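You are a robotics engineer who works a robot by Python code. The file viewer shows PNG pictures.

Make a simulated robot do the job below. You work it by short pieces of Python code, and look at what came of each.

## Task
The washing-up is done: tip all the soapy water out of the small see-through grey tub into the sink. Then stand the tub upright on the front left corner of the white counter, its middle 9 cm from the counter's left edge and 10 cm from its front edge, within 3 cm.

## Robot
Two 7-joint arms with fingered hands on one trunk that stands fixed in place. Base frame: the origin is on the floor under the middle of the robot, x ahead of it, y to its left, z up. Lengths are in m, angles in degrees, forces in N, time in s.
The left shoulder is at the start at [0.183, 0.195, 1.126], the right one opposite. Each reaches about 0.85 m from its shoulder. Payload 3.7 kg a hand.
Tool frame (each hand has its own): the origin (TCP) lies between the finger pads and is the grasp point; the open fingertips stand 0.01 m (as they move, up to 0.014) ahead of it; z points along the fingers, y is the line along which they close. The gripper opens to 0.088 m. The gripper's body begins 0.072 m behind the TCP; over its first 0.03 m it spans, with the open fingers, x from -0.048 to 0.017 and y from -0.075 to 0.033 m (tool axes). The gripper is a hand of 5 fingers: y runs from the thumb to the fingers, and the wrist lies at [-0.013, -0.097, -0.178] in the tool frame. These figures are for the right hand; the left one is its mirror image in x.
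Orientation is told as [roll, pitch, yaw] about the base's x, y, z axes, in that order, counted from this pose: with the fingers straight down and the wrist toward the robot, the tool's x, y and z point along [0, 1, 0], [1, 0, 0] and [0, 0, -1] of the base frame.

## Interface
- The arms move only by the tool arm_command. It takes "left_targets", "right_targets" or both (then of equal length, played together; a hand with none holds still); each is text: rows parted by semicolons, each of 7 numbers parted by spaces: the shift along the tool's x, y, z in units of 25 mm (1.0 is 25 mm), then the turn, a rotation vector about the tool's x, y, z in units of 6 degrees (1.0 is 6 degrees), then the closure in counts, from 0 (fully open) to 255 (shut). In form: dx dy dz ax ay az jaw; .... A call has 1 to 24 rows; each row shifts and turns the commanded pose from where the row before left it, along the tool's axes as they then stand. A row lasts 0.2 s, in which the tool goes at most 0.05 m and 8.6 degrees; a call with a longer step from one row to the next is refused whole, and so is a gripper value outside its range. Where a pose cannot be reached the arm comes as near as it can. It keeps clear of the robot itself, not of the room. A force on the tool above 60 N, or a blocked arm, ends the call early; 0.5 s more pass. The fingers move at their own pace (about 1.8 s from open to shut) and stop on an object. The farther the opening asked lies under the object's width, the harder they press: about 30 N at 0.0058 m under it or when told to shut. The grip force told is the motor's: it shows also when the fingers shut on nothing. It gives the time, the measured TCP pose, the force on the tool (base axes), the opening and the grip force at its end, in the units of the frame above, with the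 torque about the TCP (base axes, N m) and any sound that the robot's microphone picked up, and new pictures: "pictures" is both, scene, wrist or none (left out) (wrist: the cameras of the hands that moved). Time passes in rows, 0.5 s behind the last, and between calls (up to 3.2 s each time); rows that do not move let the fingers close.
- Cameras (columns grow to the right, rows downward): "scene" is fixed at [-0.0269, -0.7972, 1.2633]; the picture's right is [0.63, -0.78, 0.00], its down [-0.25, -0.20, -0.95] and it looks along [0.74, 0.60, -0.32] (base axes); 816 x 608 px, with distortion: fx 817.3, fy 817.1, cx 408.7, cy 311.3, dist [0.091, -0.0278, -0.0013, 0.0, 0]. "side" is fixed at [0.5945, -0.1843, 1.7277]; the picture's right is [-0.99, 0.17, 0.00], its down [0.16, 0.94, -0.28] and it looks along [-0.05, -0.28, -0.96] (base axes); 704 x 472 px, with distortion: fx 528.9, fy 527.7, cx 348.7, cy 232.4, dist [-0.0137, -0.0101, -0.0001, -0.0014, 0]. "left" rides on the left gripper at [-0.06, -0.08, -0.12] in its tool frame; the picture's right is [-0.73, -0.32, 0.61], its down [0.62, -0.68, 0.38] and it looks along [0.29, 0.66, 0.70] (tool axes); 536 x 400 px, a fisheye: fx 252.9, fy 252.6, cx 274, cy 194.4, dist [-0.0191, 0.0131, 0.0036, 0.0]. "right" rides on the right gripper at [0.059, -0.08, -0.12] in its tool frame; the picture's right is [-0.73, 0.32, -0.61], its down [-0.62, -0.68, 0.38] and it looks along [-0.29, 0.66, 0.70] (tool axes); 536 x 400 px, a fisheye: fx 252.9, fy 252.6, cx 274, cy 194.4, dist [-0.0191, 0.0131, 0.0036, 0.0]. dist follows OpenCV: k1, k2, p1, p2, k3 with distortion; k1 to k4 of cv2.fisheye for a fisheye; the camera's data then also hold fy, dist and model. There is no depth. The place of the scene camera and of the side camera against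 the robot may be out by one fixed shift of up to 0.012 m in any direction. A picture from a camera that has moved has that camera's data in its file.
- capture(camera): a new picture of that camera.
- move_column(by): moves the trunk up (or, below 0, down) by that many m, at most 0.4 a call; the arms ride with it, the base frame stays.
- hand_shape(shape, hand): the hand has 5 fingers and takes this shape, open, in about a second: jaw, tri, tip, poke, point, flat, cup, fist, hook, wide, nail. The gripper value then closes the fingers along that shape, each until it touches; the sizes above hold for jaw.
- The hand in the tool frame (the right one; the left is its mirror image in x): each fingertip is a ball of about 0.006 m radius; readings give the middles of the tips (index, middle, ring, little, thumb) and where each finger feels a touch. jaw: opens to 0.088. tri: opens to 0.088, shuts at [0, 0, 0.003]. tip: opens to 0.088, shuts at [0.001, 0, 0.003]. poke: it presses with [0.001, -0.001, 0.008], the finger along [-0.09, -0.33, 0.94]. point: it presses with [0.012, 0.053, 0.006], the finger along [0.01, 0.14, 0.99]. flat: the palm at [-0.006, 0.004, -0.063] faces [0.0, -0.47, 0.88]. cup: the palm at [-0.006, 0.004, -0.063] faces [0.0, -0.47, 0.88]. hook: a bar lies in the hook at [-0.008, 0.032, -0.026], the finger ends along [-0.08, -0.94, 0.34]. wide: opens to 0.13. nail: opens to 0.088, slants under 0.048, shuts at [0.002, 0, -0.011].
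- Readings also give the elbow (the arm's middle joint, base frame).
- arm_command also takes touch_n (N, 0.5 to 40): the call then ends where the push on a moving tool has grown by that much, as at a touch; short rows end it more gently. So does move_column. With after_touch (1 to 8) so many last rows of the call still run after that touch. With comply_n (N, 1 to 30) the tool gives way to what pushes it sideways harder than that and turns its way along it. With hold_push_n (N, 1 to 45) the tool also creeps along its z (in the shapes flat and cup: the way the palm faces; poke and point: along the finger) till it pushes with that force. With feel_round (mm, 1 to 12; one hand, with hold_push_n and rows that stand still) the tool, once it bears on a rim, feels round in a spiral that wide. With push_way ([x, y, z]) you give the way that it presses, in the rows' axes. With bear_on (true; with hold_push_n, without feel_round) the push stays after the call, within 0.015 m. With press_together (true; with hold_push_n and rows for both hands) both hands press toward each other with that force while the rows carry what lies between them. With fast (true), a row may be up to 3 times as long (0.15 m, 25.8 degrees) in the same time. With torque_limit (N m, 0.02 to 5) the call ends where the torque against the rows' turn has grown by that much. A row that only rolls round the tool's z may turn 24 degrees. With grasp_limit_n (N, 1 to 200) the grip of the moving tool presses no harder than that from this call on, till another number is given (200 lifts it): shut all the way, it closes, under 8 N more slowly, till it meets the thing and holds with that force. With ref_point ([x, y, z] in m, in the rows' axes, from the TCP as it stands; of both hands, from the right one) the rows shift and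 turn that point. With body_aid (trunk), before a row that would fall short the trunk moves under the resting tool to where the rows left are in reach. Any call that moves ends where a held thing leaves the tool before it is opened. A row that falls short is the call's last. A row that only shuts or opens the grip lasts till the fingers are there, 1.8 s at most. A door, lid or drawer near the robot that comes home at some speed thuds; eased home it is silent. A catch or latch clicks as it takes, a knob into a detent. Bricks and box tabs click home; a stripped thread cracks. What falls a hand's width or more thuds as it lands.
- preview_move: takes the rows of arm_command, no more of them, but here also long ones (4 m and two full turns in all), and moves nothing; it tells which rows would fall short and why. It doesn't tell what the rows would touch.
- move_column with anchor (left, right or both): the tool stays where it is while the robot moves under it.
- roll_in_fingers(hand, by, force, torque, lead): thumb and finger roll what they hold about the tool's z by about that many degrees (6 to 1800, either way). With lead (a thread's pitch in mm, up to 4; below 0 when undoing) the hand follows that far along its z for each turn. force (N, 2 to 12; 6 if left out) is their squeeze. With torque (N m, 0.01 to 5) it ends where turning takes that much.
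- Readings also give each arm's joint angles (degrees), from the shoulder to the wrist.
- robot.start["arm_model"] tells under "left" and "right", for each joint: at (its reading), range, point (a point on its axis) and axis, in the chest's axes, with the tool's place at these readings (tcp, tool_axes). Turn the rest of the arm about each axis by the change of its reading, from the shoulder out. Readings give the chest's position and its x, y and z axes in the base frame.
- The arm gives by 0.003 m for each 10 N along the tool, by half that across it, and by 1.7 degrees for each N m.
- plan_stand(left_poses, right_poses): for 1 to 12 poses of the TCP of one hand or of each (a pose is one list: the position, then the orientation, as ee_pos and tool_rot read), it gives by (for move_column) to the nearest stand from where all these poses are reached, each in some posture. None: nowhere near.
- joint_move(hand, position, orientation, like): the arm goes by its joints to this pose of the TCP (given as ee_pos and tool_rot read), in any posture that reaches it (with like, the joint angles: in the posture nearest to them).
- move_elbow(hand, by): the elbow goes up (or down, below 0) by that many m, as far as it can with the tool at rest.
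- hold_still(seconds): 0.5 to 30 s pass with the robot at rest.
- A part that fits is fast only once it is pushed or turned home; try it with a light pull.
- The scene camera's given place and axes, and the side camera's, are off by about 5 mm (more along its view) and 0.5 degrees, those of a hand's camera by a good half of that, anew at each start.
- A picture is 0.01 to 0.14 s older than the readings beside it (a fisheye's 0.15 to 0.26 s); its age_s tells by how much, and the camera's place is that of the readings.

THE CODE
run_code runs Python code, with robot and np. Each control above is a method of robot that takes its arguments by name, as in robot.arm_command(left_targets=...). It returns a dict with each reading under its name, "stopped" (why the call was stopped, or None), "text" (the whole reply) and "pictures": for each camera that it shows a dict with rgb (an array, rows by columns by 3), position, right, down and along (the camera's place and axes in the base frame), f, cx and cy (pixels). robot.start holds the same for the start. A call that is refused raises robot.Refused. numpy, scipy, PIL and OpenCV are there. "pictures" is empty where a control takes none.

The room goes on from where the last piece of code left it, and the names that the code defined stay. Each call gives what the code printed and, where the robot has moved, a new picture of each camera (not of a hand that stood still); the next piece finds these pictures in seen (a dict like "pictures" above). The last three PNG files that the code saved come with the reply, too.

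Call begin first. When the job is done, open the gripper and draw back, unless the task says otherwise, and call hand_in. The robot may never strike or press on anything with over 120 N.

Request:
begin()

```text
The code runs in /workdir/runs/start0.
time: 0.0
left_ee_pos: [0.4928, -0.074, 1.1313]
left_tool_rot: [0.0, 0.0, 0.1]
left_contact_force: [-0.4, 0.3, 1.0]
left_ft_torque: [0.0, -0.02, -0.02]
left_finger_gap: 0.0877
left_grasp_force: 0.3
left_shape: jaw
left_fingertips: [[-0.0054, 0.0491, 0.0008], [0.0091, 0.0494, 0.0035], [0.023, 0.0492, 0.0004], [0.0357, 0.0481, -0.0157], [0.0006, -0.05, 0.0002]]
left_joint angles: [139.1, 10.8, -73.7, 118.3, -96.7, 108.5, -75.6]
left_elbow: [0.4855, 0.2317, 1.2627]
right_ee_pos: [0.4061, -0.4361, 1.1212]
right_tool_rot: [0.1, 0.1, 0.1]
right_contact_force: [0.5, -0.3, 0.3]
right_ft_torque: [0.0, 0.01, -0.01]
right_finger_gap: 0.0875
right_grasp_force: 0.0
right_shape: jaw
right_fingertips: [[0.0048, 0.0487, 0.0018], [-0.0089, 0.0505, 0.0032], [-0.0231, 0.0508, 0.0002], [-0.0362, 0.0479, -0.0158], [0.0, -0.0503, 0.001]]
right_joint angles: [92.4, 130.3, -43.7, 128.4, -65.3, 63.8, -172.2]
right_elbow: [0.0097, -0.4628, 1.2279]
trunk travel left (down, up): [-0.15, 0.265]
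chest position: [0.1654, -0.0002, 1.1343]
chest axes: [[0.8935, 0.0002, -0.4492], [-0.0002, 1.0, 0.0], [0.4492, 0.0001, 0.8935]]
at 0 s; pictures: scene, right, left, side
```

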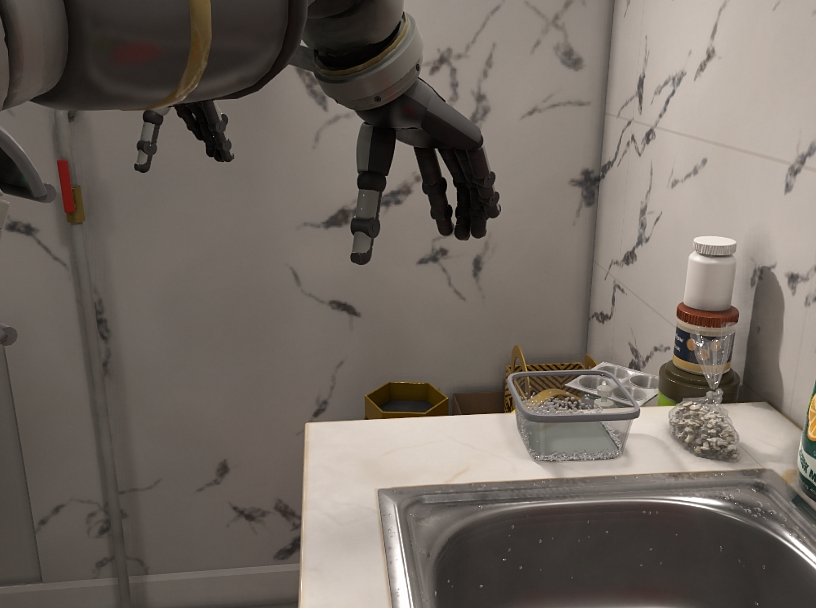

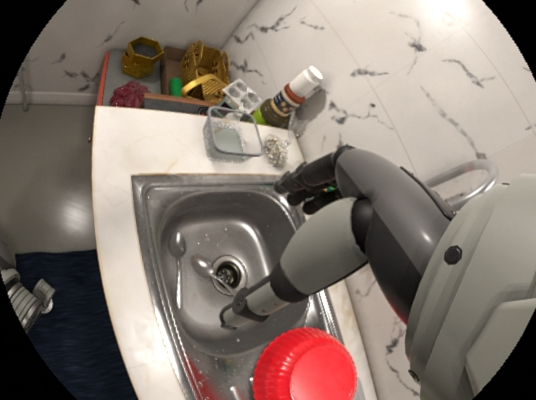

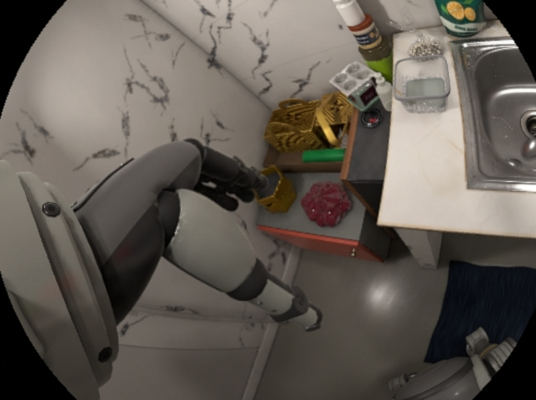

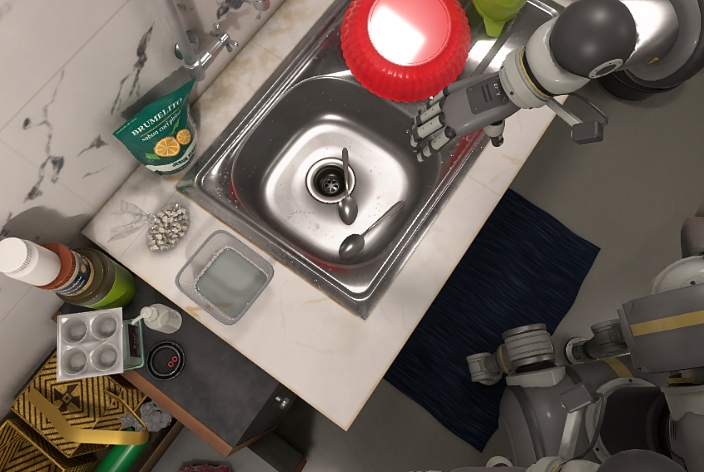

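```python
import numpy as np, cv2, json
from PIL import Image
S=robot.start
print(S.keys())
for k,v in S['pictures'].items():
    print(k,{a:(b if a!='rgb' else b.shape) for a,b in v.items()})
print(json.dumps(S['arm_model'],default=lambda o:o.tolist() if hasattr(o,'tolist') else str(o)))
def crop(p,x0,y0,x1,y1,s,name,grid=True):
    im=p['rgb'][y0:y1,x0:x1]
    im=cv2.resize(np.ascontiguousarray(im),None,fx=s,fy=s,interpolation=cv2.INTER_CUBIC)
    if grid:
        st=20 if s>=4 else 50
        for x in range((x0//st+1)*st,x1,st):
            X=int((x-x0+0.5)*s); cv2.line(im,(X,0),(X,8),(255,255,0),1); cv2.putText(im,str(x),(X-12,20),0,0.4,(255,255,0),1)
        for y in range((y0//st+1)*st,y1,st):
            Y=int((y-y0+0.5)*s); cv2.line(im,(0,Y),(8,Y),(255,255,0),1); cv2.putText(im,str(y),(10,Y+4),0,0.4,(255,255,0),1)
    Image.fromarray(im).save(name)
P0=S['pictures']
crop(P0['scene'],480,340,680,490,5,'a.png')
crop(P0['side'],150,200,310,350,6,'b.png')
crop(P0['left'],360,20,500,140,7,'c.png')
```

```text
dict_keys(['stopped', 'text', 'time', 'left_ee_pos', 'left_tool_rot', 'left_contact_force', 'left_ft_torque', 'left_finger_gap', 'left_grasp_force', 'left_shape', 'left_fingertips', 'left_joint angles', 'left_elbow', 'right_ee_pos', 'right_tool_rot', 'right_contact_force', 'right_ft_torque', 'right_finger_gap', 'right_grasp_force', 'right_shape', 'right_fingertips', 'right_joint angles', 'right_elbow', 'trunk travel left (down, up)', 'chest position', 'chest axes', 'pictures', 'arm_model'])
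scene {'position': array([-0.0269, -0.7972,  1.2633]), 'right': array([ 0.6288, -0.7775,  0.    ]), 'down': array([-0.2491, -0.2014, -0.9473]), 'along': array([ 0.7366,  0.5957, -0.3203]), 'f': 817.3, 'cx': 408.7, 'cy': 311.3, 'fy': 817.1, 'dist': array([ 0.091 , -0.0278, -0.0013,  0.    ,  0.    ]), 'model': 'radial', 'age_s': 0.028, 'rgb': (608, 816, 3)}
right {'position': array([ 0.3267, -0.3793,  1.242 ]), 'right': array([ 0.3249, -0.7256,  0.6067]), 'down': array([-0.681 , -0.6246, -0.3822]), 'along': array([ 0.6562, -0.2889, -0.697 ]), 'f': 252.9, 'cx': 274.0, 'cy': 194.4, 'fy': 252.6, 'dist': array([-0.0191,  0.0131,  0.0036,  0.    ]), 'model': 'fisheye', 'age_s': 0.205, 'rgb': (400, 536, 3)}
left {'position': array([ 0.4142, -0.133 ,  1.251 ]), 'right': array([-0.3214, -0.7251, -0.609 ]), 'down': array([-0.6807,  0.624 , -0.3836]), 'along': array([ 0.6583,  0.2912, -0.6942]), 'f': 252.9, 'cx': 274.0, 'cy': 194.4, 'fy': 252.6, 'dist': array([-0.0191,  0.0131,  0.0036,  0.    ]), 'model': 'fisheye', 'age_s': 0.168, 'rgb': (400, 536, 3)}
side {'position': array([ 0.5945, -0.1843,  1.7277]), 'right': array([-0.9854,  0.1702,  0.    ]), 'down': array([ 0.1631,  0.9447, -0.2846]), 'along': array([-0.0484, -0.2804, -0.9586]), 'f': 528.9, 'cx': 348.7, 'cy': 232.4, 'fy': 527.7, 'dist': array([-0.0137, -0.0101, -0.0001, -0.0014,  0.    ]), 'model': 'radial', 'age_s': 0.04, 'rgb': (472, 704, 3)}
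{"left": {"at": [139.07, 10.8, -73.69, 118.27, -96.74, 108.5, -75.65], "range": [[-66.0, 170.0], [-23.0, 147.0], [-147.0, 147.0], [2.0, 144.0], [-164.0, 164.0], [-115.0, 115.0], [-172.0, 172.0]], "point": [[0.02, 0.125, 0.0], [0.02, 0.195, 0.0], [0.0843, 0.2137, 0.0741], [0.2314, 0.229, 0.2566], [0.2089, 0.1303, 0.2738], [0.1278, -0.0617, 0.2592], [0.1772, -0.0617, 0.2349]], "axis": [[0.0, -1.0, 0.0], [-0.7555, 0.0, 0.6552], [-0.6436, -0.1873, -0.7421], [0.7596, -0.2758, -0.5891], [0.3879, 0.919, 0.0699], [0.4294, -0.2473, 0.8686], [-0.8965, -0.0006, 0.4431]], "slides": [false, false, false, false, false, false, false], "tcp": [0.2943, -0.0742, 0.1439], "tool_axes": [[-0.0008, 1.0, -0.0003], [0.8934, 0.0008, 0.4493], [0.4493, 0.0001, -0.8934]]}, "right": {"at": [92.42, 130.34, -43.71, 128.4, -65.29, 63.8, -172.16], "range": [[-66.0, 170.0], [-23.0, 147.0], [-147.0, 147.0], [2.0, 144.0], [-164.0, 164.0], [-115.0, 115.0], [-172.0, 172.0]], "point": [[0.02, -0.125, 0.0], [0.02, -0.195, 0.0], [-0.0446, -0.2711, -0.0027], [-0.1804, -0.4621, 0.0132], [-0.1087, -0.4763, 0.0855], [0.0564, -0.4506, 0.2109], [0.1057, -0.4506, 0.1865]], "axis": [[0.0, -1.0, 0.0], [0.0422, 0.0, -0.9991], [-0.6468, -0.7622, -0.0273], [-0.5797, 0.468, 0.6671], [0.7902, 0.1228, 0.6005], [-0.0614, 0.9907, -0.1218], [0.896, 0.001, -0.444]], "slides": [false, false, false, false, false, false, false], "tcp": [0.2227, -0.4378, 0.0954], "tool_axes": [[-0.0009, 1.0, 0.0004], [0.8938, 0.0006, 0.4484], [0.4484, 0.0008, -0.8938]]}}
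at 0 s; pictures: a.png, b.png, c.png
```

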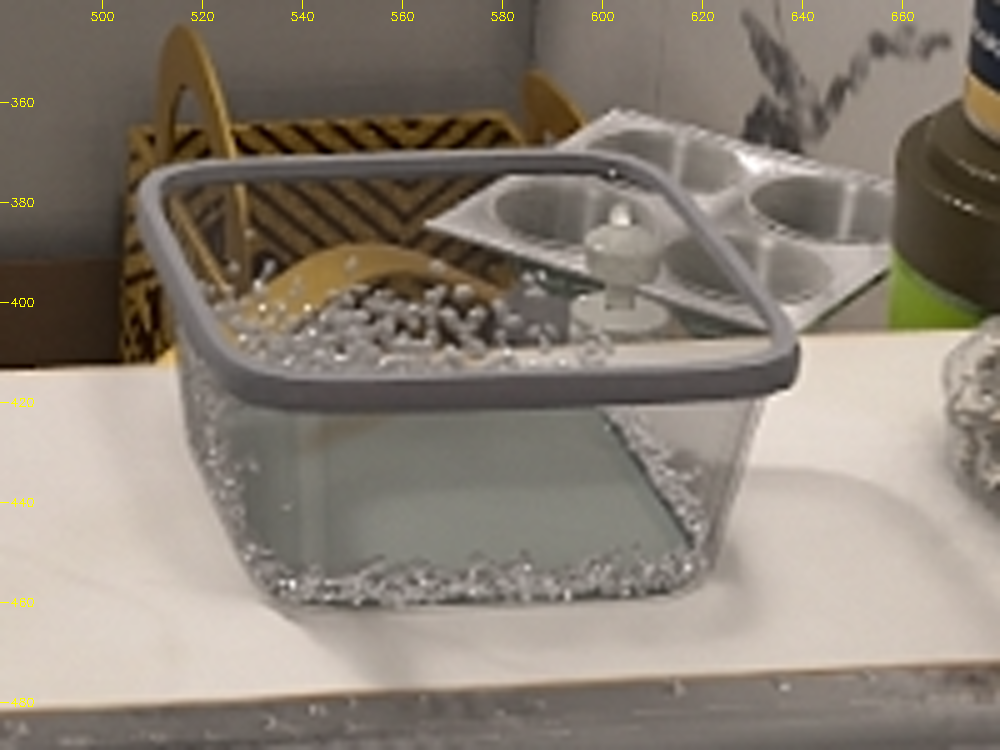

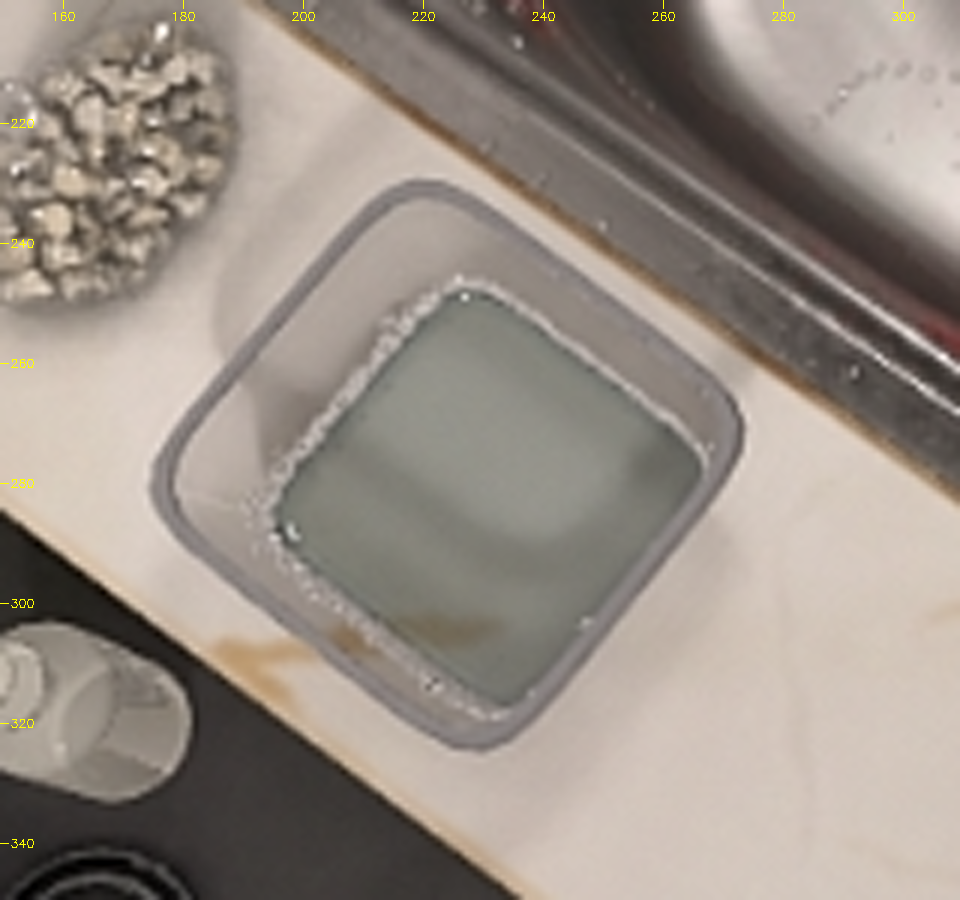

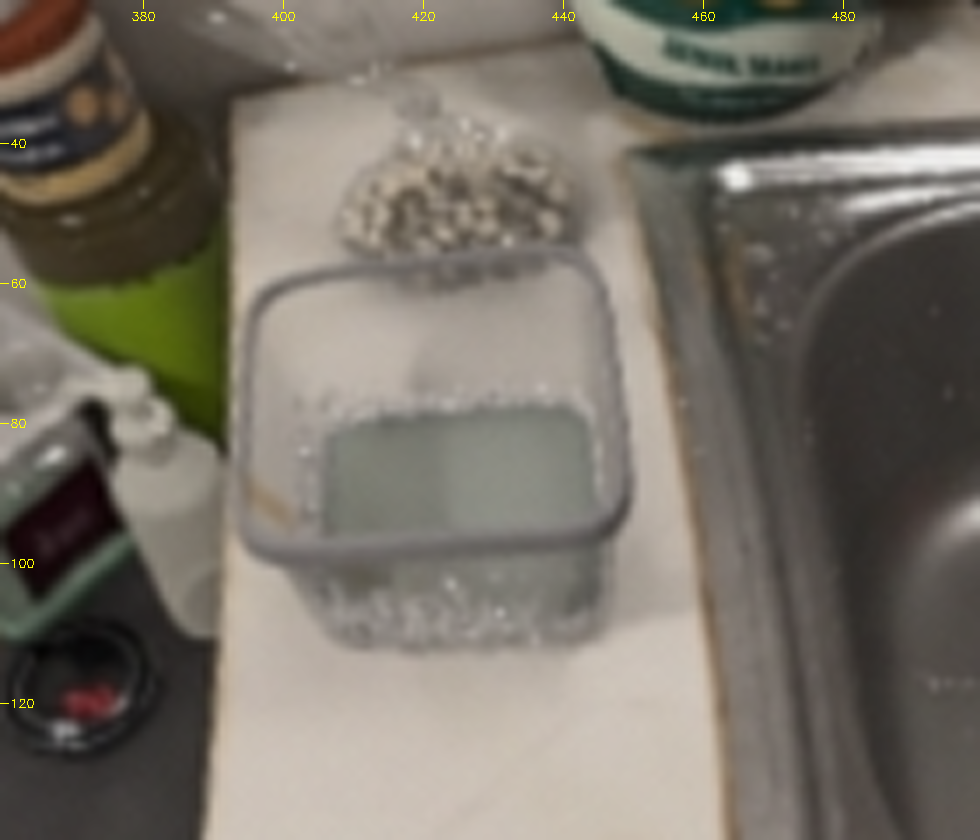

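```python
def KD(p):
    return np.array([[p['f'],0,p['cx']],[0,p.get('fy',p['f']),p['cy']],[0,0,1.]]),np.array(p['dist'],float)
def Rc(p): return np.array([p['right'],p['down'],p['along']],float)
def ray(p,u,v):
    K,D=KD(p); pt=np.array([[[u,v]]],float)
    n=(cv2.fisheye.undistortPoints(pt,K,D) if p['model']=='fisheye' else cv2.undistortPoints(pt,K,D))[0,0]
    d=Rc(p).T@np.array([n[0],n[1],1.]); return np.array(p['position'],float),d/np.linalg.norm(d)
def proj(p,X):
    K,D=KD(p); X=np.atleast_2d(np.array(X,float)); c=(X-p['position'])@Rc(p).T
    if p['model']=='fisheye':
        r=np.hypot(c[:,0],c[:,1]); th=np.arctan2(r,c[:,2]); td=th*(1+D[0]*th**2+D[1]*th**4+D[2]*th**6+D[3]*th**8)
        return np.stack([K[0,0]*td*c[:,0]/r+K[0,2],K[1,1]*td*c[:,1]/r+K[1,2]],1)
    return cv2.projectPoints(c.reshape(-1,1,3),np.zeros(3),np.zeros(3),K,D)[0][:,0]
def onz(p,u,v,z):
    o,d=ray(p,u,v); return o+d*(z-o[2])/d[2]
def tri(*obs):
    A=np.zeros((3,3));b=np.zeros(3);rs=[]
    for p,u,v in obs:
        o,d=ray(p,u,v);M=np.eye(3)-np.outer(d,d);A+=M;b+=M@o;rs.append((o,M))
    X=np.linalg.solve(A,b); return X.round(4),[round(float(np.linalg.norm(M@(X-o))),4) for o,M in rs]
sc,sd,lf,rt=P0['scene'],P0['side'],P0['left'],P0['right']
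print('FL corner',tri((sc,305,422),(sd,346,431),(lf,377,224),(rt,96,106)))
print('BL corner',tri((sc,767,402),(sd,81,232),(lf,393,34)))
print('sink FL',tri((sc,377,489),(sd,364,320),(lf,468,189),(rt,132,175)))
print('sink BL',tri((sc,771,468),(sd,176,187),(lf,449,41)))
crop(sd,300,260,480,460,5,'a.png')
crop(sc,280,390,420,520,6,'b.png')
crop(lf,360,160,536,260,6,'c.png')
```

```text
FL corner (array([ 0.6075, -0.1138,  0.8021]), [0.0043, 0.0059, 0.0048, 0.0062])
BL corner (array([ 1.0331, -0.5373,  0.8003]), [0.0046, 0.0032, 0.0056])
sink FL (array([ 0.545 , -0.288 ,  0.8021]), [0.0038, 0.0065, 0.004, 0.0056])
sink BL (array([ 0.8527, -0.595 ,  0.8027]), [0.0047, 0.0028, 0.0058])
at 0 s; pictures: a.png, b.png, c.png
```

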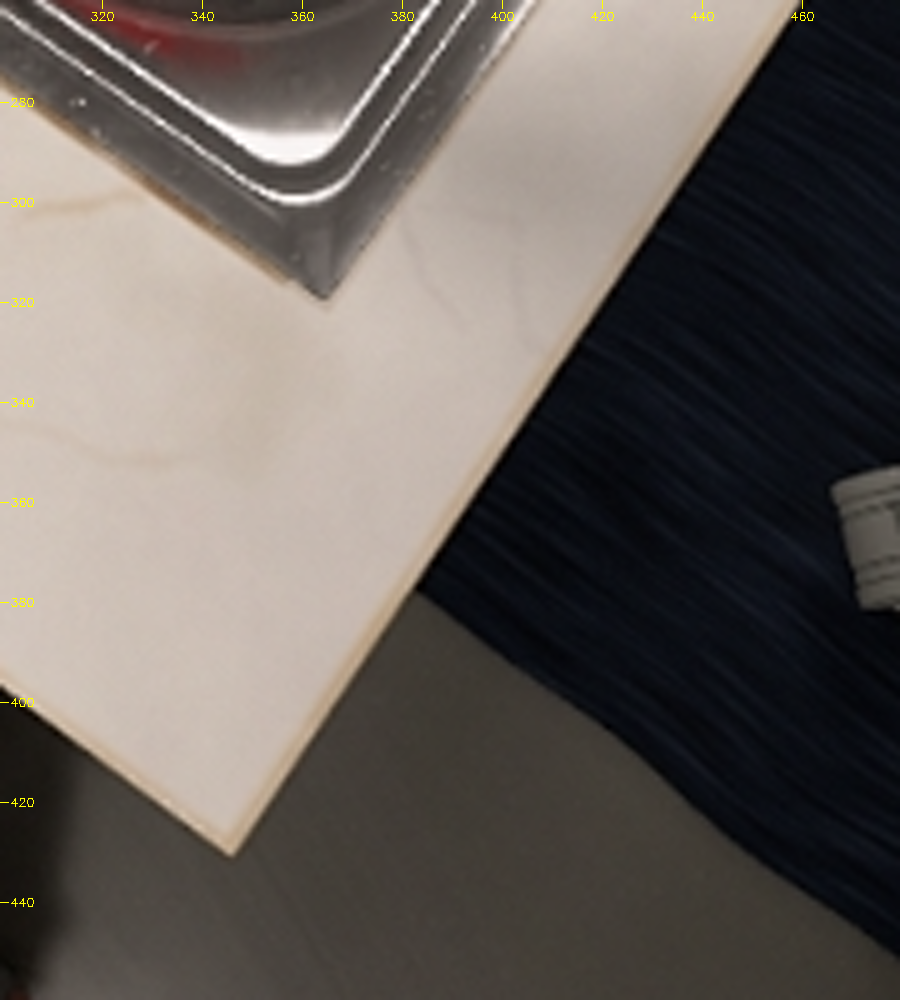

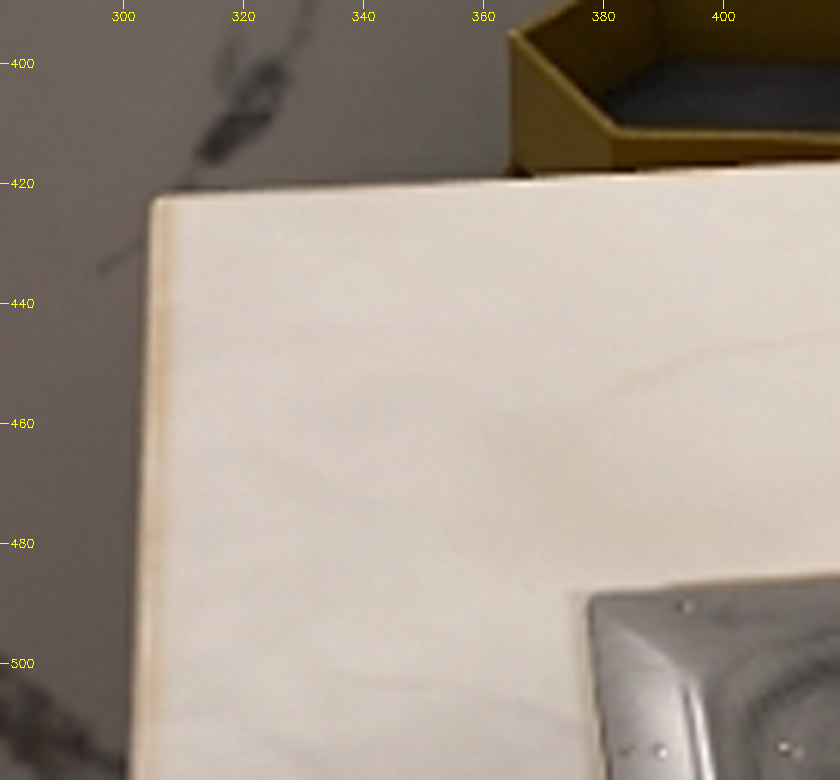

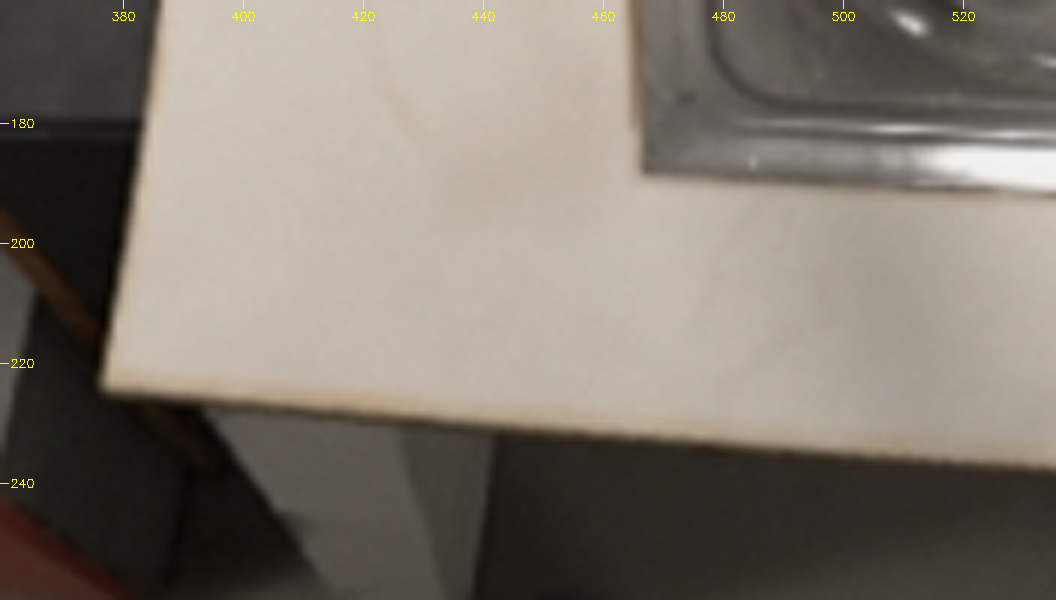

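```python
from scipy.optimize import least_squares
from scipy.spatial.transform import Rotation as Rot
for nm,p,pts in [('sd',sd,[(346,431),(81,232),(364.7,319.5),(176,187),(458,260)]),('sc',sc,[(304.8,422.3),(767,402),(377.5,488.5),(771,468),(299,600)]),('lf',lf,[(376.3,224.5),(392.7,33.7),(466.5,188.3),(448.5,41),(530,237)])]:
    print(nm,[onz(p,*q,0.80).round(4)[:2].tolist() for q in pts])
print(tri((rt,96,106),(lf,376.3,224.5)),tri((rt,132,175),(lf,466.5,188.3)))
def rsq(cx,cy,z,a,b,r,yaw,n=40):
    pts=[]
    for i,(sx,sy) in enumerate([(1,1),(-1,1),(-1,-1),(1,-1)]):
        for t in np.linspace(i*np.pi/2,(i+1)*np.pi/2,8):
            pts.append([sx*(a-r)+r*np.cos(t),sy*(b-r)+r*np.sin(t)])
    pts=np.array(pts+[pts[0]])
    out=[]
    for i in range(len(pts)-1):
        k=n if i%8==7 else 3
        for t in np.linspace(0,1,k,endpoint=False): out.append(pts[i]*(1-t)+pts[i+1]*t)
    out=np.array(out); c,s=np.cos(yaw),np.sin(yaw)
    return np.stack([cx+c*out[:,0]-s*out[:,1],cy+s*out[:,0]+c*out[:,1],np.full(len(out),z)],1)
def dpoly(P,q):
    A=P;B=np.roll(P,-1,0);d=B-A;t=np.clip(((q-A)*d).sum(1)/((d*d).sum(1)+1e-12),0,1);return np.min(np.linalg.norm(A+t[:,None]*d-q,axis=1))
def cp(x0,y0,s,pts): return [(x0+x/s-0.5,y0+y/s-0.5) for x,y in pts]
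rim_sd=cp(150,200,6,[(425,190),(340,245),(260,340),(190,425),(163,485),(200,555),(300,635),(400,710),(475,738),(540,690),(620,595),(700,500),(735,430),(690,360),(600,295),(500,225)])
rim_sc=cp(480,340,5,[(152,185),(220,168),(400,161),(560,155),(625,163),(690,220),(750,290),(787,345),(740,366),(600,372),(400,379),(280,380),(220,345),(180,265)])
rim_lf=cp(360,20,7,[(280,285),(400,265),(560,252),(603,290),(618,400),(625,490),(590,525),(450,540),(290,552),(243,510),(246,400),(253,320)])
def res(x):
    M=rsq(*x[:7]);r=[]
    for p,pts,off in [(sd,rim_sd,x[7:9]),(sc,rim_sc,x[9:11]),(lf,rim_lf,x[11:13])]:
        P=proj(p,M)+off
        r+= [dpoly(P,np.array(q)) for q in pts]
    return np.r_[r,x[7:]*0.15]
f=least_squares(res,[0.78,-0.4,0.87,0.06,0.06,0.015,-np.pi/4,0,0,0,0,0,0],x_scale=[.01]*6+[.1]+[1]*6)
print(f.x.round(4),np.degrees(f.x[6]),np.abs(f.fun).mean())
print('drain',tri((sd,329,181),(rt,228,274),(lf,531,124)))
```

```text
sd [[0.6101, -0.1189], [1.0313, -0.54], [0.5471, -0.2943], [0.8521, -0.5988], [0.3622, -0.3708]]
sc [[0.6165, -0.1085], [1.0445, -0.5367], [0.5545, -0.2839], [0.8676, -0.5935], [0.3757, -0.3502]]
lf [[0.6083, -0.1072], [1.0305, -0.5309], [0.5458, -0.2842], [0.8513, -0.5888], [0.4011, -0.3149]]
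(array([ 0.6108, -0.106 ,  0.7893]), [0.0021, 0.0021]) (array([ 0.5446, -0.2842,  0.7975]), [0.0019, 0.0019])
[ 0.7666 -0.3928  0.8695  0.0631  0.0603  0.0207 -0.8021 -0.5439 -2.239
  2.0715 -0.3648 -0.2463  2.853 ] -45.95786722710007 0.28746817734680324
drain (array([ 0.5683, -0.6125,  0.6493]), [0.0113, 0.0104, 0.0129])
at 0 s; pictures: none, as the robot has not moved
```

```python
AM=S['arm_model']
R0=np.array([[0,1,0],[1,0,0],[0,0,-1.]]).T
def rpy2R(r): return Rot.from_euler('xyz',r,degrees=True).as_matrix()@R0
def R2rpy(R): return Rot.from_matrix(R@R0.T).as_euler('xyz',degrees=True)
def fk(h,q,st):
    m=AM[h];R=np.eye(3);t=np.zeros(3);pts=[]
    for i in range(7):
        p=np.array(m['point'][i]);a=np.array(m['axis'][i]);a=a/np.linalg.norm(a)
        pts.append(R@p+t)
        Ri=Rot.from_rotvec(a*np.radians(q[i]-m['at'][i])).as_matrix()
        t=t+R@(p-Ri@p);R=R@Ri
    C=np.array(st['chest axes']).T;c=np.array(st['chest position'])
    return C@(R@np.array(m['tcp'])+t)+c, C@R@np.array(m['tool_axes']).T, np.array(pts)@C.T+c
def ik(h,p,R,q0,st,wreg=0.002):
    lo,hi=np.array(AM[h]['range']).T
    def r(q):
        P,Q,_=fk(h,q,st)
        return np.r_[(P-p)*100,Rot.from_matrix(Q@R.T).as_rotvec()*30,(q-q0)*wreg]
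    f=least_squares(r,np.clip(q0,lo+1,hi-1),bounds=(lo,hi),max_nfev=60)
    return f.x,np.linalg.norm(f.fun[:6])
print(fk('right',S['right_joint angles'],S)[0],S['right_ee_pos'])
U=np.array([1,-1,0])/2**.5;L=np.array([1,1,0])/2**.5;Z=np.array([0,0,1.])
O=np.array([0.609,-0.109,0])
def cw(u,w,z): return O+u*U-w*L+z*Z
def tocw(p): d=np.array(p)-O; return np.array([d@U,-d@L,d[2]]).round(4)
print('tub',tocw([0.7666,-0.3928,0.87]))
print('basin',[tocw(onz(sd,*q,0.79)).tolist() for q in [(232,175),(290,250),(350,275),(400,230),(440,160),(400,105),(330,75),(270,110)]])
print('bowl',[tocw(onz(sd,*q,0.83)).tolist() for q in [(342,40),(365,85),(405,101),(450,82),(470,40)]])
print('bag',tocw(tri((sd,168,227),(sc,704,430))[0]))
rng=np.random.default_rng(0)
lo,hi=np.array(AM['right']['range']).T
for nm,p,yaw in [('front',cw(0.255,0.089,0.85),-45),('right',cw(0.3125,0.147,0.85),45)]:
    for k in range(8):
        q,e=ik('right',p,rpy2R([0,0,yaw]),rng.uniform(lo,hi)*0.6+(lo+hi)*0.2,S)
        if e<0.1: print(nm,q.round(0),fk('right',q,S)[2][3].round(2))
crop(rt,380,120,536,260,6,'a.png')
crop(sd,100,0,300,200,5,'b.png')
```

```text
[ 0.40748537 -0.43784592  1.11940453] [0.4061, -0.4361, 1.1212]
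tub [0.3121 0.0892 0.87  ]
basin [[0.4518, 0.2561, 0.79], [0.2719, 0.2014, 0.79], [0.1552, 0.2265, 0.79], [0.1285, 0.3495, 0.79], [0.1436, 0.5119, 0.79], [0.2729, 0.5671, 0.79], [0.4272, 0.5423, 0.79], [0.4778, 0.4087, 0.79]]
bowl [[0.4381, 0.6007, 0.83], [0.3425, 0.5429, 0.83], [0.2601, 0.5583, 0.83], [0.2117, 0.6437, 0.83], [0.23, 0.7484, 0.83]]
bag [0.4706 0.1051 0.8211]
front [101.  56. -85.  93.  44. -80.  88.] [ 0.39 -0.45  1.07]
front [ -41.  135.   38.   93. -118.   57.  -74.] [ 0.42 -0.42  1.2 ]
front [ 77. -23.  49.  93. -50. -73.  -4.] [ 0.44 -0.09  0.94]
front [-33. 146.  21.  93.  69. -45. 113.] [ 0.44 -0.37  1.24]
front [ 64.  -6.  24.  93. -33. -88.  13.] [ 0.41 -0.17  0.88]
front [ 74. -20.  43.  93. -46. -77.  -1.] [ 0.43 -0.1   0.92]
front [  87.   53.  -64.   93. -144.   86.  -99.] [ 0.38 -0.45  1.03]
front [ 105.   56.  -91.   93. -135.   78.  -90.] [ 0.39 -0.45  1.08]
right [ 71.  42.  -9.  60.  69. -86. -57.] [ 0.38 -0.42  0.97]
right [ 71.  43. -11.  60.  70. -84. -56.] [ 0.38 -0.42  0.97]
right [-58. 121.  60.  60. 142. -49. -67.] [ 0.38 -0.47  1.13]
right [101.  61. -82.  60. -63.  58. 122.] [ 0.36 -0.47  1.08]
right [  72.   46.  -17.   60. -104.   81.  125.] [ 0.37 -0.43  0.98]
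right [ 71.  40.  -5.  60.  65. -88. -58.] [ 0.38 -0.41  0.96]
right [ 73.  28.  18.  60.  41. -99. -66.] [ 0.41 -0.36  0.94]
at 0 s; pictures: a.png, b.png
```

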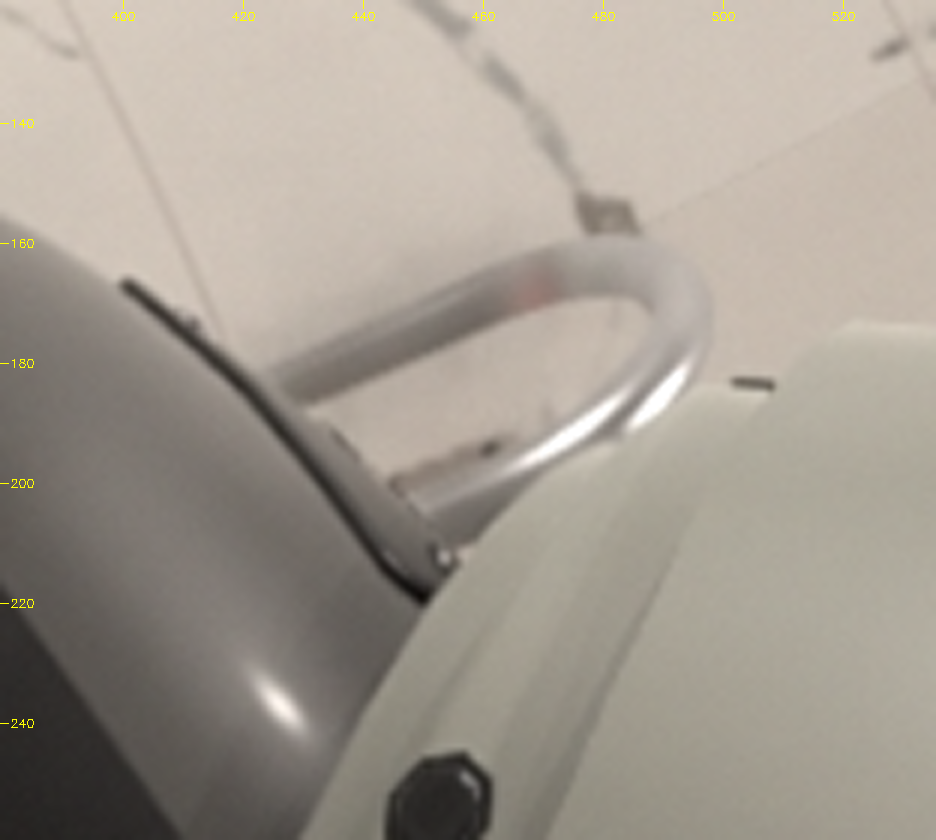

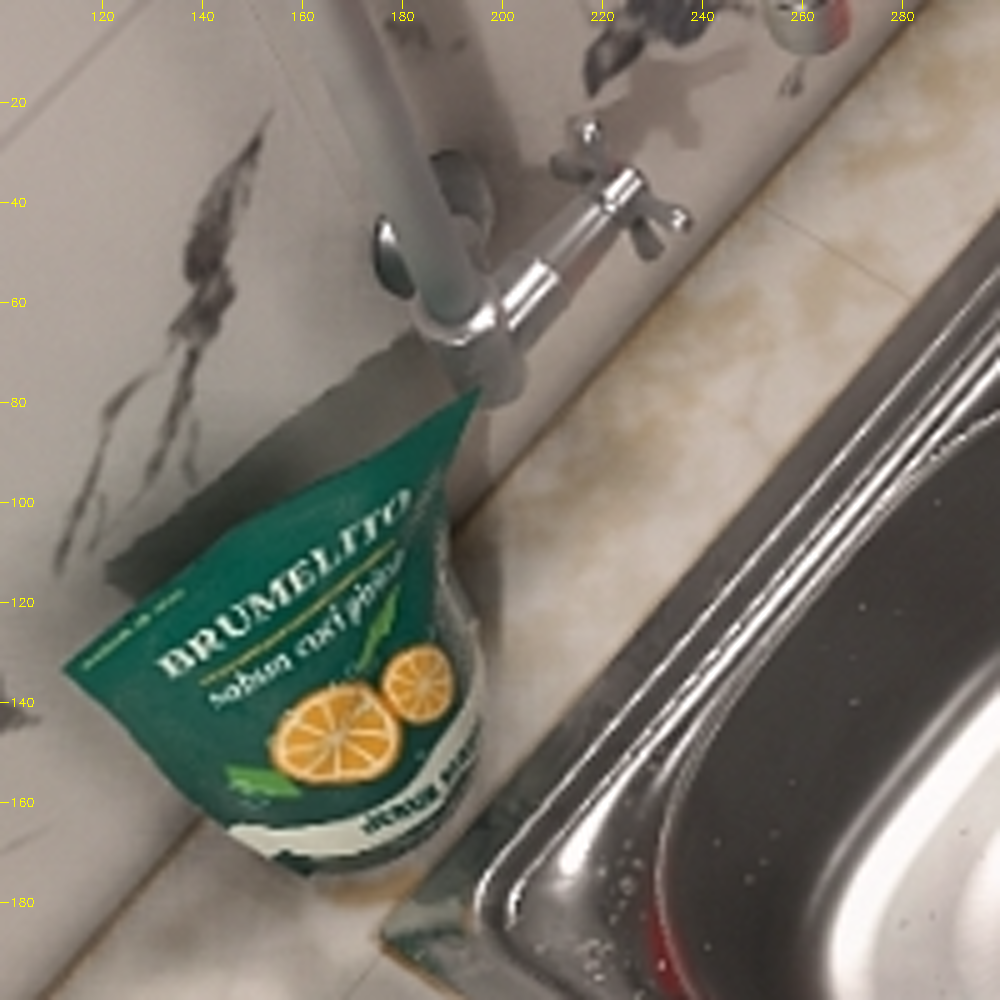

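```python
def onw(p,a,b,w):
    o,d=ray(p,a,b); t=(w-tocw(o)[1])/(-d@L); return tocw(o+t*d)
for w in (0.36,0.385,0.41):
    print(w,'spout',onw(sd,261,5,w),'base',onw(sd,191,62,w),'rt',onw(rt,450,208,w),onw(rt,495,172,w),onw(rt,425,185,w))
def Rax(a,deg): return Rot.from_rotvec(np.array(a)*np.radians(deg)).as_matrix()
def sim(poses,q0,st=S,verbose=True):
    q=np.array(q0,float);pp,Rp=poses[0]
    for (p,R) in poses:
        rv=Rot.from_matrix(R@Rp.T).as_rotvec()
        for t in np.linspace(0.2,1,5):
            q,e=ik('right',pp+(p-pp)*t,Rot.from_rotvec(rv*t).as_matrix()@Rp,q,st)
        pp,Rp=p,R
        J=fk('right',q,st)[2]
        if verbose: print(q.round(0),round(e,2),'elb',tocw(J[3]).round(2),'wr',tocw(J[5]).round(2))
def pour(Rg,lip,angs):
    out=[]
    for a in angs:
        R=Rg@Rax([1,0,0],-a)
        out.append((lip-R@np.array([0,0.12,-0.02]),R))
    return out
for nm,g,yg,yp,q0 in [('front/45',cw(0.255,0.089,0.85),-45,45,[101,56,-85,93,44,-80,88]),('right/45',cw(0.3125,0.147,0.85),45,45,[101,61,-82,60,117,-58,-58]),('front/0',cw(0.255,0.089,0.85),-45,10,[101,56,-85,93,44,-80,88]),('front/-120',cw(0.255,0.089,0.85),-45,-120,[101,56,-85,93,44,-80,88])]:
    print(nm)
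    Rg=rpy2R([0,0,yg]);Rp=rpy2R([0,0,yp])
    print((Rp@Rax([1,0,0],-90))[:,1])
    sim([(g,Rg),(g+0.06*Z,Rg)]+pour(Rp,cw(0.30,0.36,0.90),[0,45,90,125]),q0)
```

```text
0.36 spout [0.3789 0.36   1.2065] base [0.5973 0.36   0.9092] rt [-1.0138  0.36    1.4056] [1.5958 0.36   1.3282] [0.3357 0.36   1.1645]
0.385 spout [0.4072 0.385  1.1625] base [0.6441 0.385  0.8402] rt [-0.1951  0.385   1.2724] [0.2894 0.385  1.258 ] [0.0554 0.385  1.2276]
0.41 spout [0.4356 0.41   1.1186] base [0.6908 0.41   0.7712] rt [0.6235 0.41   1.1391] [-1.017   0.41    1.1878] [-0.2249  0.41    1.2907]
front/45
[1.57009246e-16 1.57009246e-16 1.00000000e+00]
[101.  56. -85.  93.  44. -80.  88.] 0.0 elb [0.09 0.4  1.07] wr [0.16 0.1  1.03]
[107.  57. -82.  95.  48. -85.  84.] 0.0 elb [0.09 0.4  1.09] wr [0.16 0.1  1.09]
[106.  92. -95.  54. 137. -76. -92.] 0.0 elb [0.01 0.58 1.12] wr [0.31 0.58 1.06]
[  55.   63.  -31.   11.  159. -102. -117.] 2.09 elb [0.04 0.49 0.99] wr [0.29 0.62 0.87]
[  51.   44.    7.   11.  160. -111. -114.] 7.05 elb [0.01 0.44 0.92] wr [0.25 0.51 0.73]
[  57.   29.   31.   14.  164. -115. -104.] 8.66 elb [-0.    0.37  0.89] wr [0.23 0.37 0.69]
right/45
[1.57009246e-16 1.57009246e-16 1.00000000e+00]
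[101.  61. -82.  60. 118. -58. -58.] 0.0 elb [0.08 0.43 1.08] wr [0.33 0.24 1.03]
[107.  63. -82.  62. 115. -63. -53.] 0.0 elb [0.08 0.44 1.1 ] wr [0.33 0.24 1.09]
[ 97.  91. -86.  54. 138. -76. -92.] 0.0 elb [0.01 0.58 1.12] wr [0.31 0.58 1.06]
[  55.   63.  -31.   11.  159. -102. -117.] 2.09 elb [0.04 0.49 0.99] wr [0.29 0.62 0.87]
[  51.   44.    7.   11.  161. -111. -114.] 7.05 elb [0.01 0.44 0.92] wr [0.25 0.51 0.73]
[  57.   29.   31.   14.  164. -115. -104.] 8.66 elb [-0.    0.37  0.89] wr [0.23 0.37 0.69]
front/0
[2.18671248e-16 3.85576410e-17 1.00000000e+00]
[101.  56. -85.  93.  44. -80.  88.] 0.0 elb [0.09 0.4  1.07] wr [0.16 0.1  1.03]
[107.  57. -82.  95.  48. -85.  84.] 0.0 elb [0.09 0.4  1.09] wr [0.16 0.1  1.09]
[ 115.  114. -101.   97.  111.  -46.  -37.] 0.0 elb [-0.09  0.66  1.12] wr [0.19 0.54 1.06]
[ 170.  133. -142.   80.  149.  -43.  -99.] 0.0 elb [-0.14  0.62  0.94] wr [0.16 0.58 0.86]
[ 170.  147. -140.   93.  164.  -45. -117.] 18.22 elb [-0.2  0.6  0.9] wr [0.1  0.55 0.83]
[ 170.  147. -135.  101.  164.  -46. -115.] 34.05 elb [-0.2  0.6  0.9] wr [0.1  0.54 0.88]
front/-120
[-1.11022302e-16 -1.92296269e-16  1.00000000e+00]
[101.  56. -85.  93.  44. -80.  88.] 0.0 elb [0.09 0.4  1.07] wr [0.16 0.1  1.03]
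[107.  57. -82.  95.  48. -85.  84.] 0.0 elb [0.09 0.4  1.09] wr [0.16 0.1  1.09]
[ 102.   60.  -80.   83.   59. -115.  137.] 0.0 elb [0.09 0.42 1.08] wr [0.23 0.15 1.06]
[ 107.   37. -131.   58.   62. -115.  146.] 0.0 elb [0.08 0.3  1.06] wr [0.22 0.11 0.86]
[  76.   23. -147.    9.   48. -115.  128.] 2.69 elb [-0.    0.29  0.9 ] wr [0.22 0.22 0.7 ]
[  65.   31. -147.    2.   23. -115.  120.] 7.82 elb [-0.01  0.36  0.88] wr [0.23 0.36 0.69]
at 0 s; pictures: none, as the robot has not moved
```

```python
def pour(Rg,lip,angs):
    out=[]
    for a in angs:
        R=Rg@Rax([1,0,0],a)
        out.append((lip-R@np.array([0,0.12,-0.02]),R))
    return out
for nm,g,yg,yp,q0 in [('front/45',cw(0.255,0.089,0.85),-45,45,[101,56,-85,93,44,-80,88]),('right/45',cw(0.3125,0.147,0.85),45,45,[101,61,-82,60,117,-58,-58]),('right/70',cw(0.3125,0.147,0.85),45,70,[101,61,-82,60,117,-58,-58]),('right/90',cw(0.3125,0.147,0.85),45,90,[101,61,-82,60,117,-58,-58]),('front/-120',cw(0.255,0.089,0.85),-45,-120,[101,56,-85,93,44,-80,88]),('front/-135',cw(0.255,0.089,0.85),-45,-135,[101,56,-85,93,44,-80,88])]:
    print(nm)
    Rg=rpy2R([0,0,yg]);Rp=rpy2R([0,0,yp])
    sim([(g,Rg),(g+0.06*Z,Rg)]+pour(Rp,cw(0.28,0.38,0.87),[0,45,90,125]),q0)
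```

```text
front/45
[101.  56. -85.  93.  44. -80.  88.] 0.0 elb [0.09 0.4  1.07] wr [0.16 0.1  1.03]
[107.  57. -82.  95.  48. -85.  84.] 0.0 elb [0.09 0.4  1.09] wr [0.16 0.1  1.09]
[ 109.   95. -105.   57.  142.  -72.  -97.] 0.0 elb [-0.    0.6   1.12] wr [0.29 0.6  1.03]
[116.  89. -88.  78.  83. -96. -56.] 0.0 elb [0.02 0.57 1.13] wr [0.29 0.42 1.13]
[ 136.   61. -128.   72.   72. -115.  -42.] 0.0 elb [0.08 0.43 1.17] wr [0.29 0.22 1.09]
[ 100.   21. -147.    2.   73. -115.  -70.] 2.99 elb [0.04 0.23 1.01] wr [0.33 0.12 0.95]
right/45
[101.  61. -82.  60. 118. -58. -58.] 0.0 elb [0.08 0.43 1.08] wr [0.33 0.24 1.03]
[107.  63. -82.  62. 115. -63. -53.] 0.0 elb [0.08 0.44 1.1 ] wr [0.33 0.24 1.09]
[ 94.  94. -92.  57. 144. -71. -98.] 0.0 elb [-0.    0.6   1.12] wr [0.29 0.6  1.03]
[102.  88. -73.  78.  82. -97. -56.] 0.0 elb [0.02 0.57 1.12] wr [0.29 0.42 1.13]
[ 136.   61. -128.   72.   72. -115.  -42.] 0.0 elb [0.08 0.43 1.17] wr [0.29 0.22 1.09]
[ 100.   21. -147.    2.   73. -115.  -70.] 2.99 elb [0.04 0.23 1.01] wr [0.33 0.12 0.95]
right/70
[101.  61. -82.  60. 118. -58. -58.] 0.0 elb [0.08 0.43 1.08] wr [0.33 0.24 1.03]
[107.  63. -82.  62. 115. -63. -53.] 0.0 elb [0.08 0.44 1.1 ] wr [0.33 0.24 1.09]
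[  96.   67.  -79.   11.  125. -102. -127.] 1.81 elb [0.07 0.47 1.08] wr [0.36 0.56 1.03]
[110.  85. -80.  73.  81. -93. -83.] 0.0 elb [0.03 0.55 1.12] wr [0.31 0.41 1.14]
[ 121.   73. -102.   93.   48. -115.  -57.] 0.0 elb [0.07 0.49 1.13] wr [0.22 0.23 1.09]
[ 130.   45. -147.   82.   58. -115.  -36.] 3.04 elb [0.09 0.34 1.16] wr [0.2  0.14 0.96]
right/90
[101.  61. -82.  60. 118. -58. -58.] 0.0 elb [0.08 0.43 1.08] wr [0.33 0.24 1.03]
[107.  63. -82.  62. 115. -63. -53.] 0.0 elb [0.08 0.44 1.1 ] wr [0.33 0.24 1.09]
[ 101.   63.  -80.   11.  115. -106. -141.] 5.47 elb [0.08 0.44 1.08] wr [0.38 0.51 1.04]
[ 114.   82.  -85.   70.   81.  -90. -103.] 0.0 elb [0.04 0.54 1.12] wr [0.32 0.4  1.14]
[ 112.   82.  -91.  106.   39. -106.  -70.] 0.0 elb [0.04 0.54 1.12] wr [0.18 0.26 1.09]
[ 136.   57. -147.  104.   34. -115.  -38.] 3.09 elb [0.09 0.42 1.16] wr [0.13 0.19 0.96]
front/-120
[101.  56. -85.  93.  44. -80.  88.] 0.0 elb [0.09 0.4  1.07] wr [0.16 0.1  1.03]
[107.  57. -82.  95.  48. -85.  84.] 0.0 elb [0.09 0.4  1.09] wr [0.16 0.1  1.09]
[  96.   64.  -79.   89.   59. -113.  142.] 0.0 elb [0.08 0.45 1.07] wr [0.21 0.17 1.03]
[ 97.  85. -67.  89.  95. -89. 124.] 0.0 elb [0.03 0.55 1.12] wr [0.26 0.34 1.13]
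[ 93.  93. -76.  63. 149. -85.  84.] 0.0 elb [0.01 0.59 1.13] wr [0.31 0.54 1.09]
[  55.   72.  -29.   23.  164. -115.   74.] 1.33 elb [0.04 0.53 1.04] wr [0.32 0.62 0.96]
front/-135
[101.  56. -85.  93.  44. -80.  88.] 0.0 elb [0.09 0.4  1.07] wr [0.16 0.1  1.03]
[107.  57. -82.  95.  48. -85.  84.] 0.0 elb [0.09 0.4  1.09] wr [0.16 0.1  1.09]
[  98.   57.  -78.   72.   62. -115.  146.] 0.0 elb [0.09 0.41 1.07] wr [0.27 0.16 1.03]
[ 96.  83. -65.  86.  93. -88. 138.] 0.0 elb [0.04 0.55 1.11] wr [0.27 0.34 1.13]
[ 97. 101. -82.  77. 150. -67.  94.] 0.0 elb [-0.03  0.62  1.14] wr [0.27 0.54 1.09]
[ 170.  111. -143.   59.  164.  -86.   80.] 1.21 elb [-0.05  0.62  1.03] wr [0.26 0.63 0.96]
at 0 s; pictures: none, as the robot has not moved
```

```python
def pour2(yaw,phi,lip,angs,lipt):
    Rg=rpy2R([0,0,yaw]);out=[]
    d=np.array([-np.sin(np.radians(phi)),np.cos(np.radians(phi)),0]) # tool-frame pour direction
    ax=np.cross(d,[0,0,1.])
    for a in angs:
        R=Rg@Rax(ax,a)
        out.append((lip-R@np.array(lipt),R))
    return out
g=cw(0.255,0.089,0.85);Rg=rpy2R([0,0,-45]);q0=[101,56,-85,93,44,-80,88]
for yp,phi,lipt in [(-45,45,[-0.06,0.115,-0.02]),(-65,45,[-0.06,0.115,-0.02]),(-90,45,[-0.06,0.115,-0.02]),(0,-45,[0.05,0.115,-0.02]),(25,-45,[0.05,0.115,-0.02]),(-45,90,[-0.065,0.06,-0.02])]:
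    print(yp,phi)
    sim([(g,Rg),(g+0.06*Z,Rg)]+pour2(yp,phi,cw(0.31,0.37,0.87),[0,45,90,110,130],lipt),q0)
```

```text
-45 45
[101.  56. -85.  93.  44. -80.  88.] 0.0 elb [0.09 0.4  1.07] wr [0.16 0.1  1.03]
[107.  57. -82.  95.  48. -85.  84.] 0.0 elb [0.09 0.4  1.09] wr [0.16 0.1  1.09]
[ 96.  95. -90. 124.  41. -67.  89.] 0.0 elb [-0.    0.6   1.13] wr [0.1  0.32 1.03]
[108. 102. -85.  99. 110. -62.  47.] 0.0 elb [-0.03  0.62  1.13] wr [0.22 0.44 1.11]
[104.  84. -94.  43. 163. -97.  22.] 0.0 elb [0.04 0.55 1.11] wr [0.34 0.56 1.05]
[  76.   72.  -54.   20.  164. -115.   31.] 3.15 elb [0.05 0.51 1.06] wr [0.34 0.59 1.  ]
[  54.   67.  -16.   22.  164. -115.   48.] 7.31 elb [0.04 0.51 1.02] wr [0.32 0.6  0.93]
-65 45
[101.  56. -85.  93.  44. -80.  88.] 0.0 elb [0.09 0.4  1.07] wr [0.16 0.1  1.03]
[107.  57. -82.  95.  48. -85.  84.] 0.0 elb [0.09 0.4  1.09] wr [0.16 0.1  1.09]
[ 97.  82. -86. 115.  44. -85. 105.] 0.0 elb [0.04 0.54 1.1 ] wr [0.13 0.25 1.03]
[106. 100. -83. 105.  95. -56.  78.] 0.0 elb [-0.02  0.62  1.13] wr [0.2  0.4  1.11]
[ 117.  100. -104.   72.  162.  -67.   35.] 0.0 elb [-0.03  0.62  1.12] wr [0.27 0.56 1.05]
[ 170.  105. -146.   58.  164.  -82.   39.] 1.59 elb [-0.03  0.61  1.05] wr [0.28 0.61 1.  ]
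[ 170.  117. -137.   63.  164.  -83.   50.] 7.24 elb [-0.07  0.62  1.  ] wr [0.24 0.64 0.95]
-90 45
[101.  56. -85.  93.  44. -80.  88.] 0.0 elb [0.09 0.4  1.07] wr [0.16 0.1  1.03]
[107.  57. -82.  95.  48. -85.  84.] 0.0 elb [0.09 0.4  1.09] wr [0.16 0.1  1.09]
[ 98.  67. -83.  95.  50. -98. 118.] 0.0 elb [0.07 0.47 1.08] wr [0.19 0.19 1.03]
[100.  94. -77. 106.  76. -60. 117.] 0.0 elb [0.   0.59 1.13] wr [0.19 0.35 1.11]
[ 129.  113. -109.   97.  140.  -35.   64.] 0.0 elb [-0.08  0.66  1.09] wr [0.19 0.53 1.05]
[ 152.  120. -126.   87.  159.  -46.   47.] 0.0 elb [-0.1   0.65  1.03] wr [0.19 0.58 0.99]
[ 170.  130. -134.   78.  164.  -58.   45.] 0.91 elb [-0.12  0.62  0.96] wr [0.19 0.61 0.92]
0 -45
[101.  56. -85.  93.  44. -80.  88.] 0.0 elb [0.09 0.4  1.07] wr [0.16 0.1  1.03]
[107.  57. -82.  95.  48. -85.  84.] 0.0 elb [0.09 0.4  1.09] wr [0.16 0.1  1.09]
[ 115.  111. -106.   89.  111.  -39.  -34.] 0.0 elb [-0.08  0.65  1.12] wr [0.2  0.56 1.03]
[108.  98. -84. 103.  61. -84.  -3.] 0.0 elb [-0.02  0.61  1.13] wr [0.2  0.4  1.12]
[ 138.   68. -129.   96.   47. -115.   -0.] 0.0 elb [0.07 0.47 1.16] wr [0.2  0.21 1.06]
[ 137.   49. -147.   85.   56. -115.    2.] 0.95 elb [0.09 0.37 1.18] wr [0.21 0.15 1.  ]
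[ 120.   36. -147.   62.   52. -115.  -10.] 4.66 elb [0.09 0.29 1.12] wr [0.24 0.12 0.91]
25 -45
[101.  56. -85.  93.  44. -80.  88.] 0.0 elb [0.09 0.4  1.07] wr [0.16 0.1  1.03]
[107.  57. -82.  95.  48. -85.  84.] 0.0 elb [0.09 0.4  1.09] wr [0.16 0.1  1.09]
[ 107.   94. -102.   57.  142.  -60.  -80.] 0.0 elb [0.   0.59 1.12] wr [0.3  0.59 1.03]
[105. 100. -81.  96.  68. -67. -33.] 0.0 elb [-0.03  0.62  1.14] wr [0.23 0.44 1.12]
[ 101.   85.  -84.  113.   24. -105.  -22.] 0.0 elb [0.03 0.55 1.11] wr [0.15 0.27 1.06]
[ 139.   69. -140.  111.   22. -115.  -10.] 0.0 elb [0.07 0.48 1.15] wr [0.12 0.22 1.  ]
[ 130.   55. -147.   98.   21. -115.   -7.] 5.19 elb [0.09 0.4  1.15] wr [0.15 0.2  0.92]
-45 90
[101.  56. -85.  93.  44. -80.  88.] 0.0 elb [0.09 0.4  1.07] wr [0.16 0.1  1.03]
[107.  57. -82.  95.  48. -85.  84.] 0.0 elb [0.09 0.4  1.09] wr [0.16 0.1  1.09]
[ 97.  90. -88. 112.  45. -64.  82.] 0.0 elb [0.01 0.58 1.12] wr [0.15 0.32 1.03]
[ 98. 106. -95. 110.  61. -12.  87.] 0.0 elb [-0.05  0.64  1.14] wr [0.15 0.44 1.02]
[  88.  103. -107.   96.   69.   48.  106.] 0.0 elb [-0.04  0.63  1.14] wr [0.15 0.53 0.92]
[  87.   96. -116.   88.   79.   73.  113.] 0.0 elb [-0.01  0.61  1.12] wr [0.15 0.54 0.87]
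[  82.   85. -120.   80.   93.   96.  123.] 0.0 elb [0.02 0.57 1.08] wr [0.15 0.52 0.81]
at 0 s; pictures: none, as the robot has not moved
```

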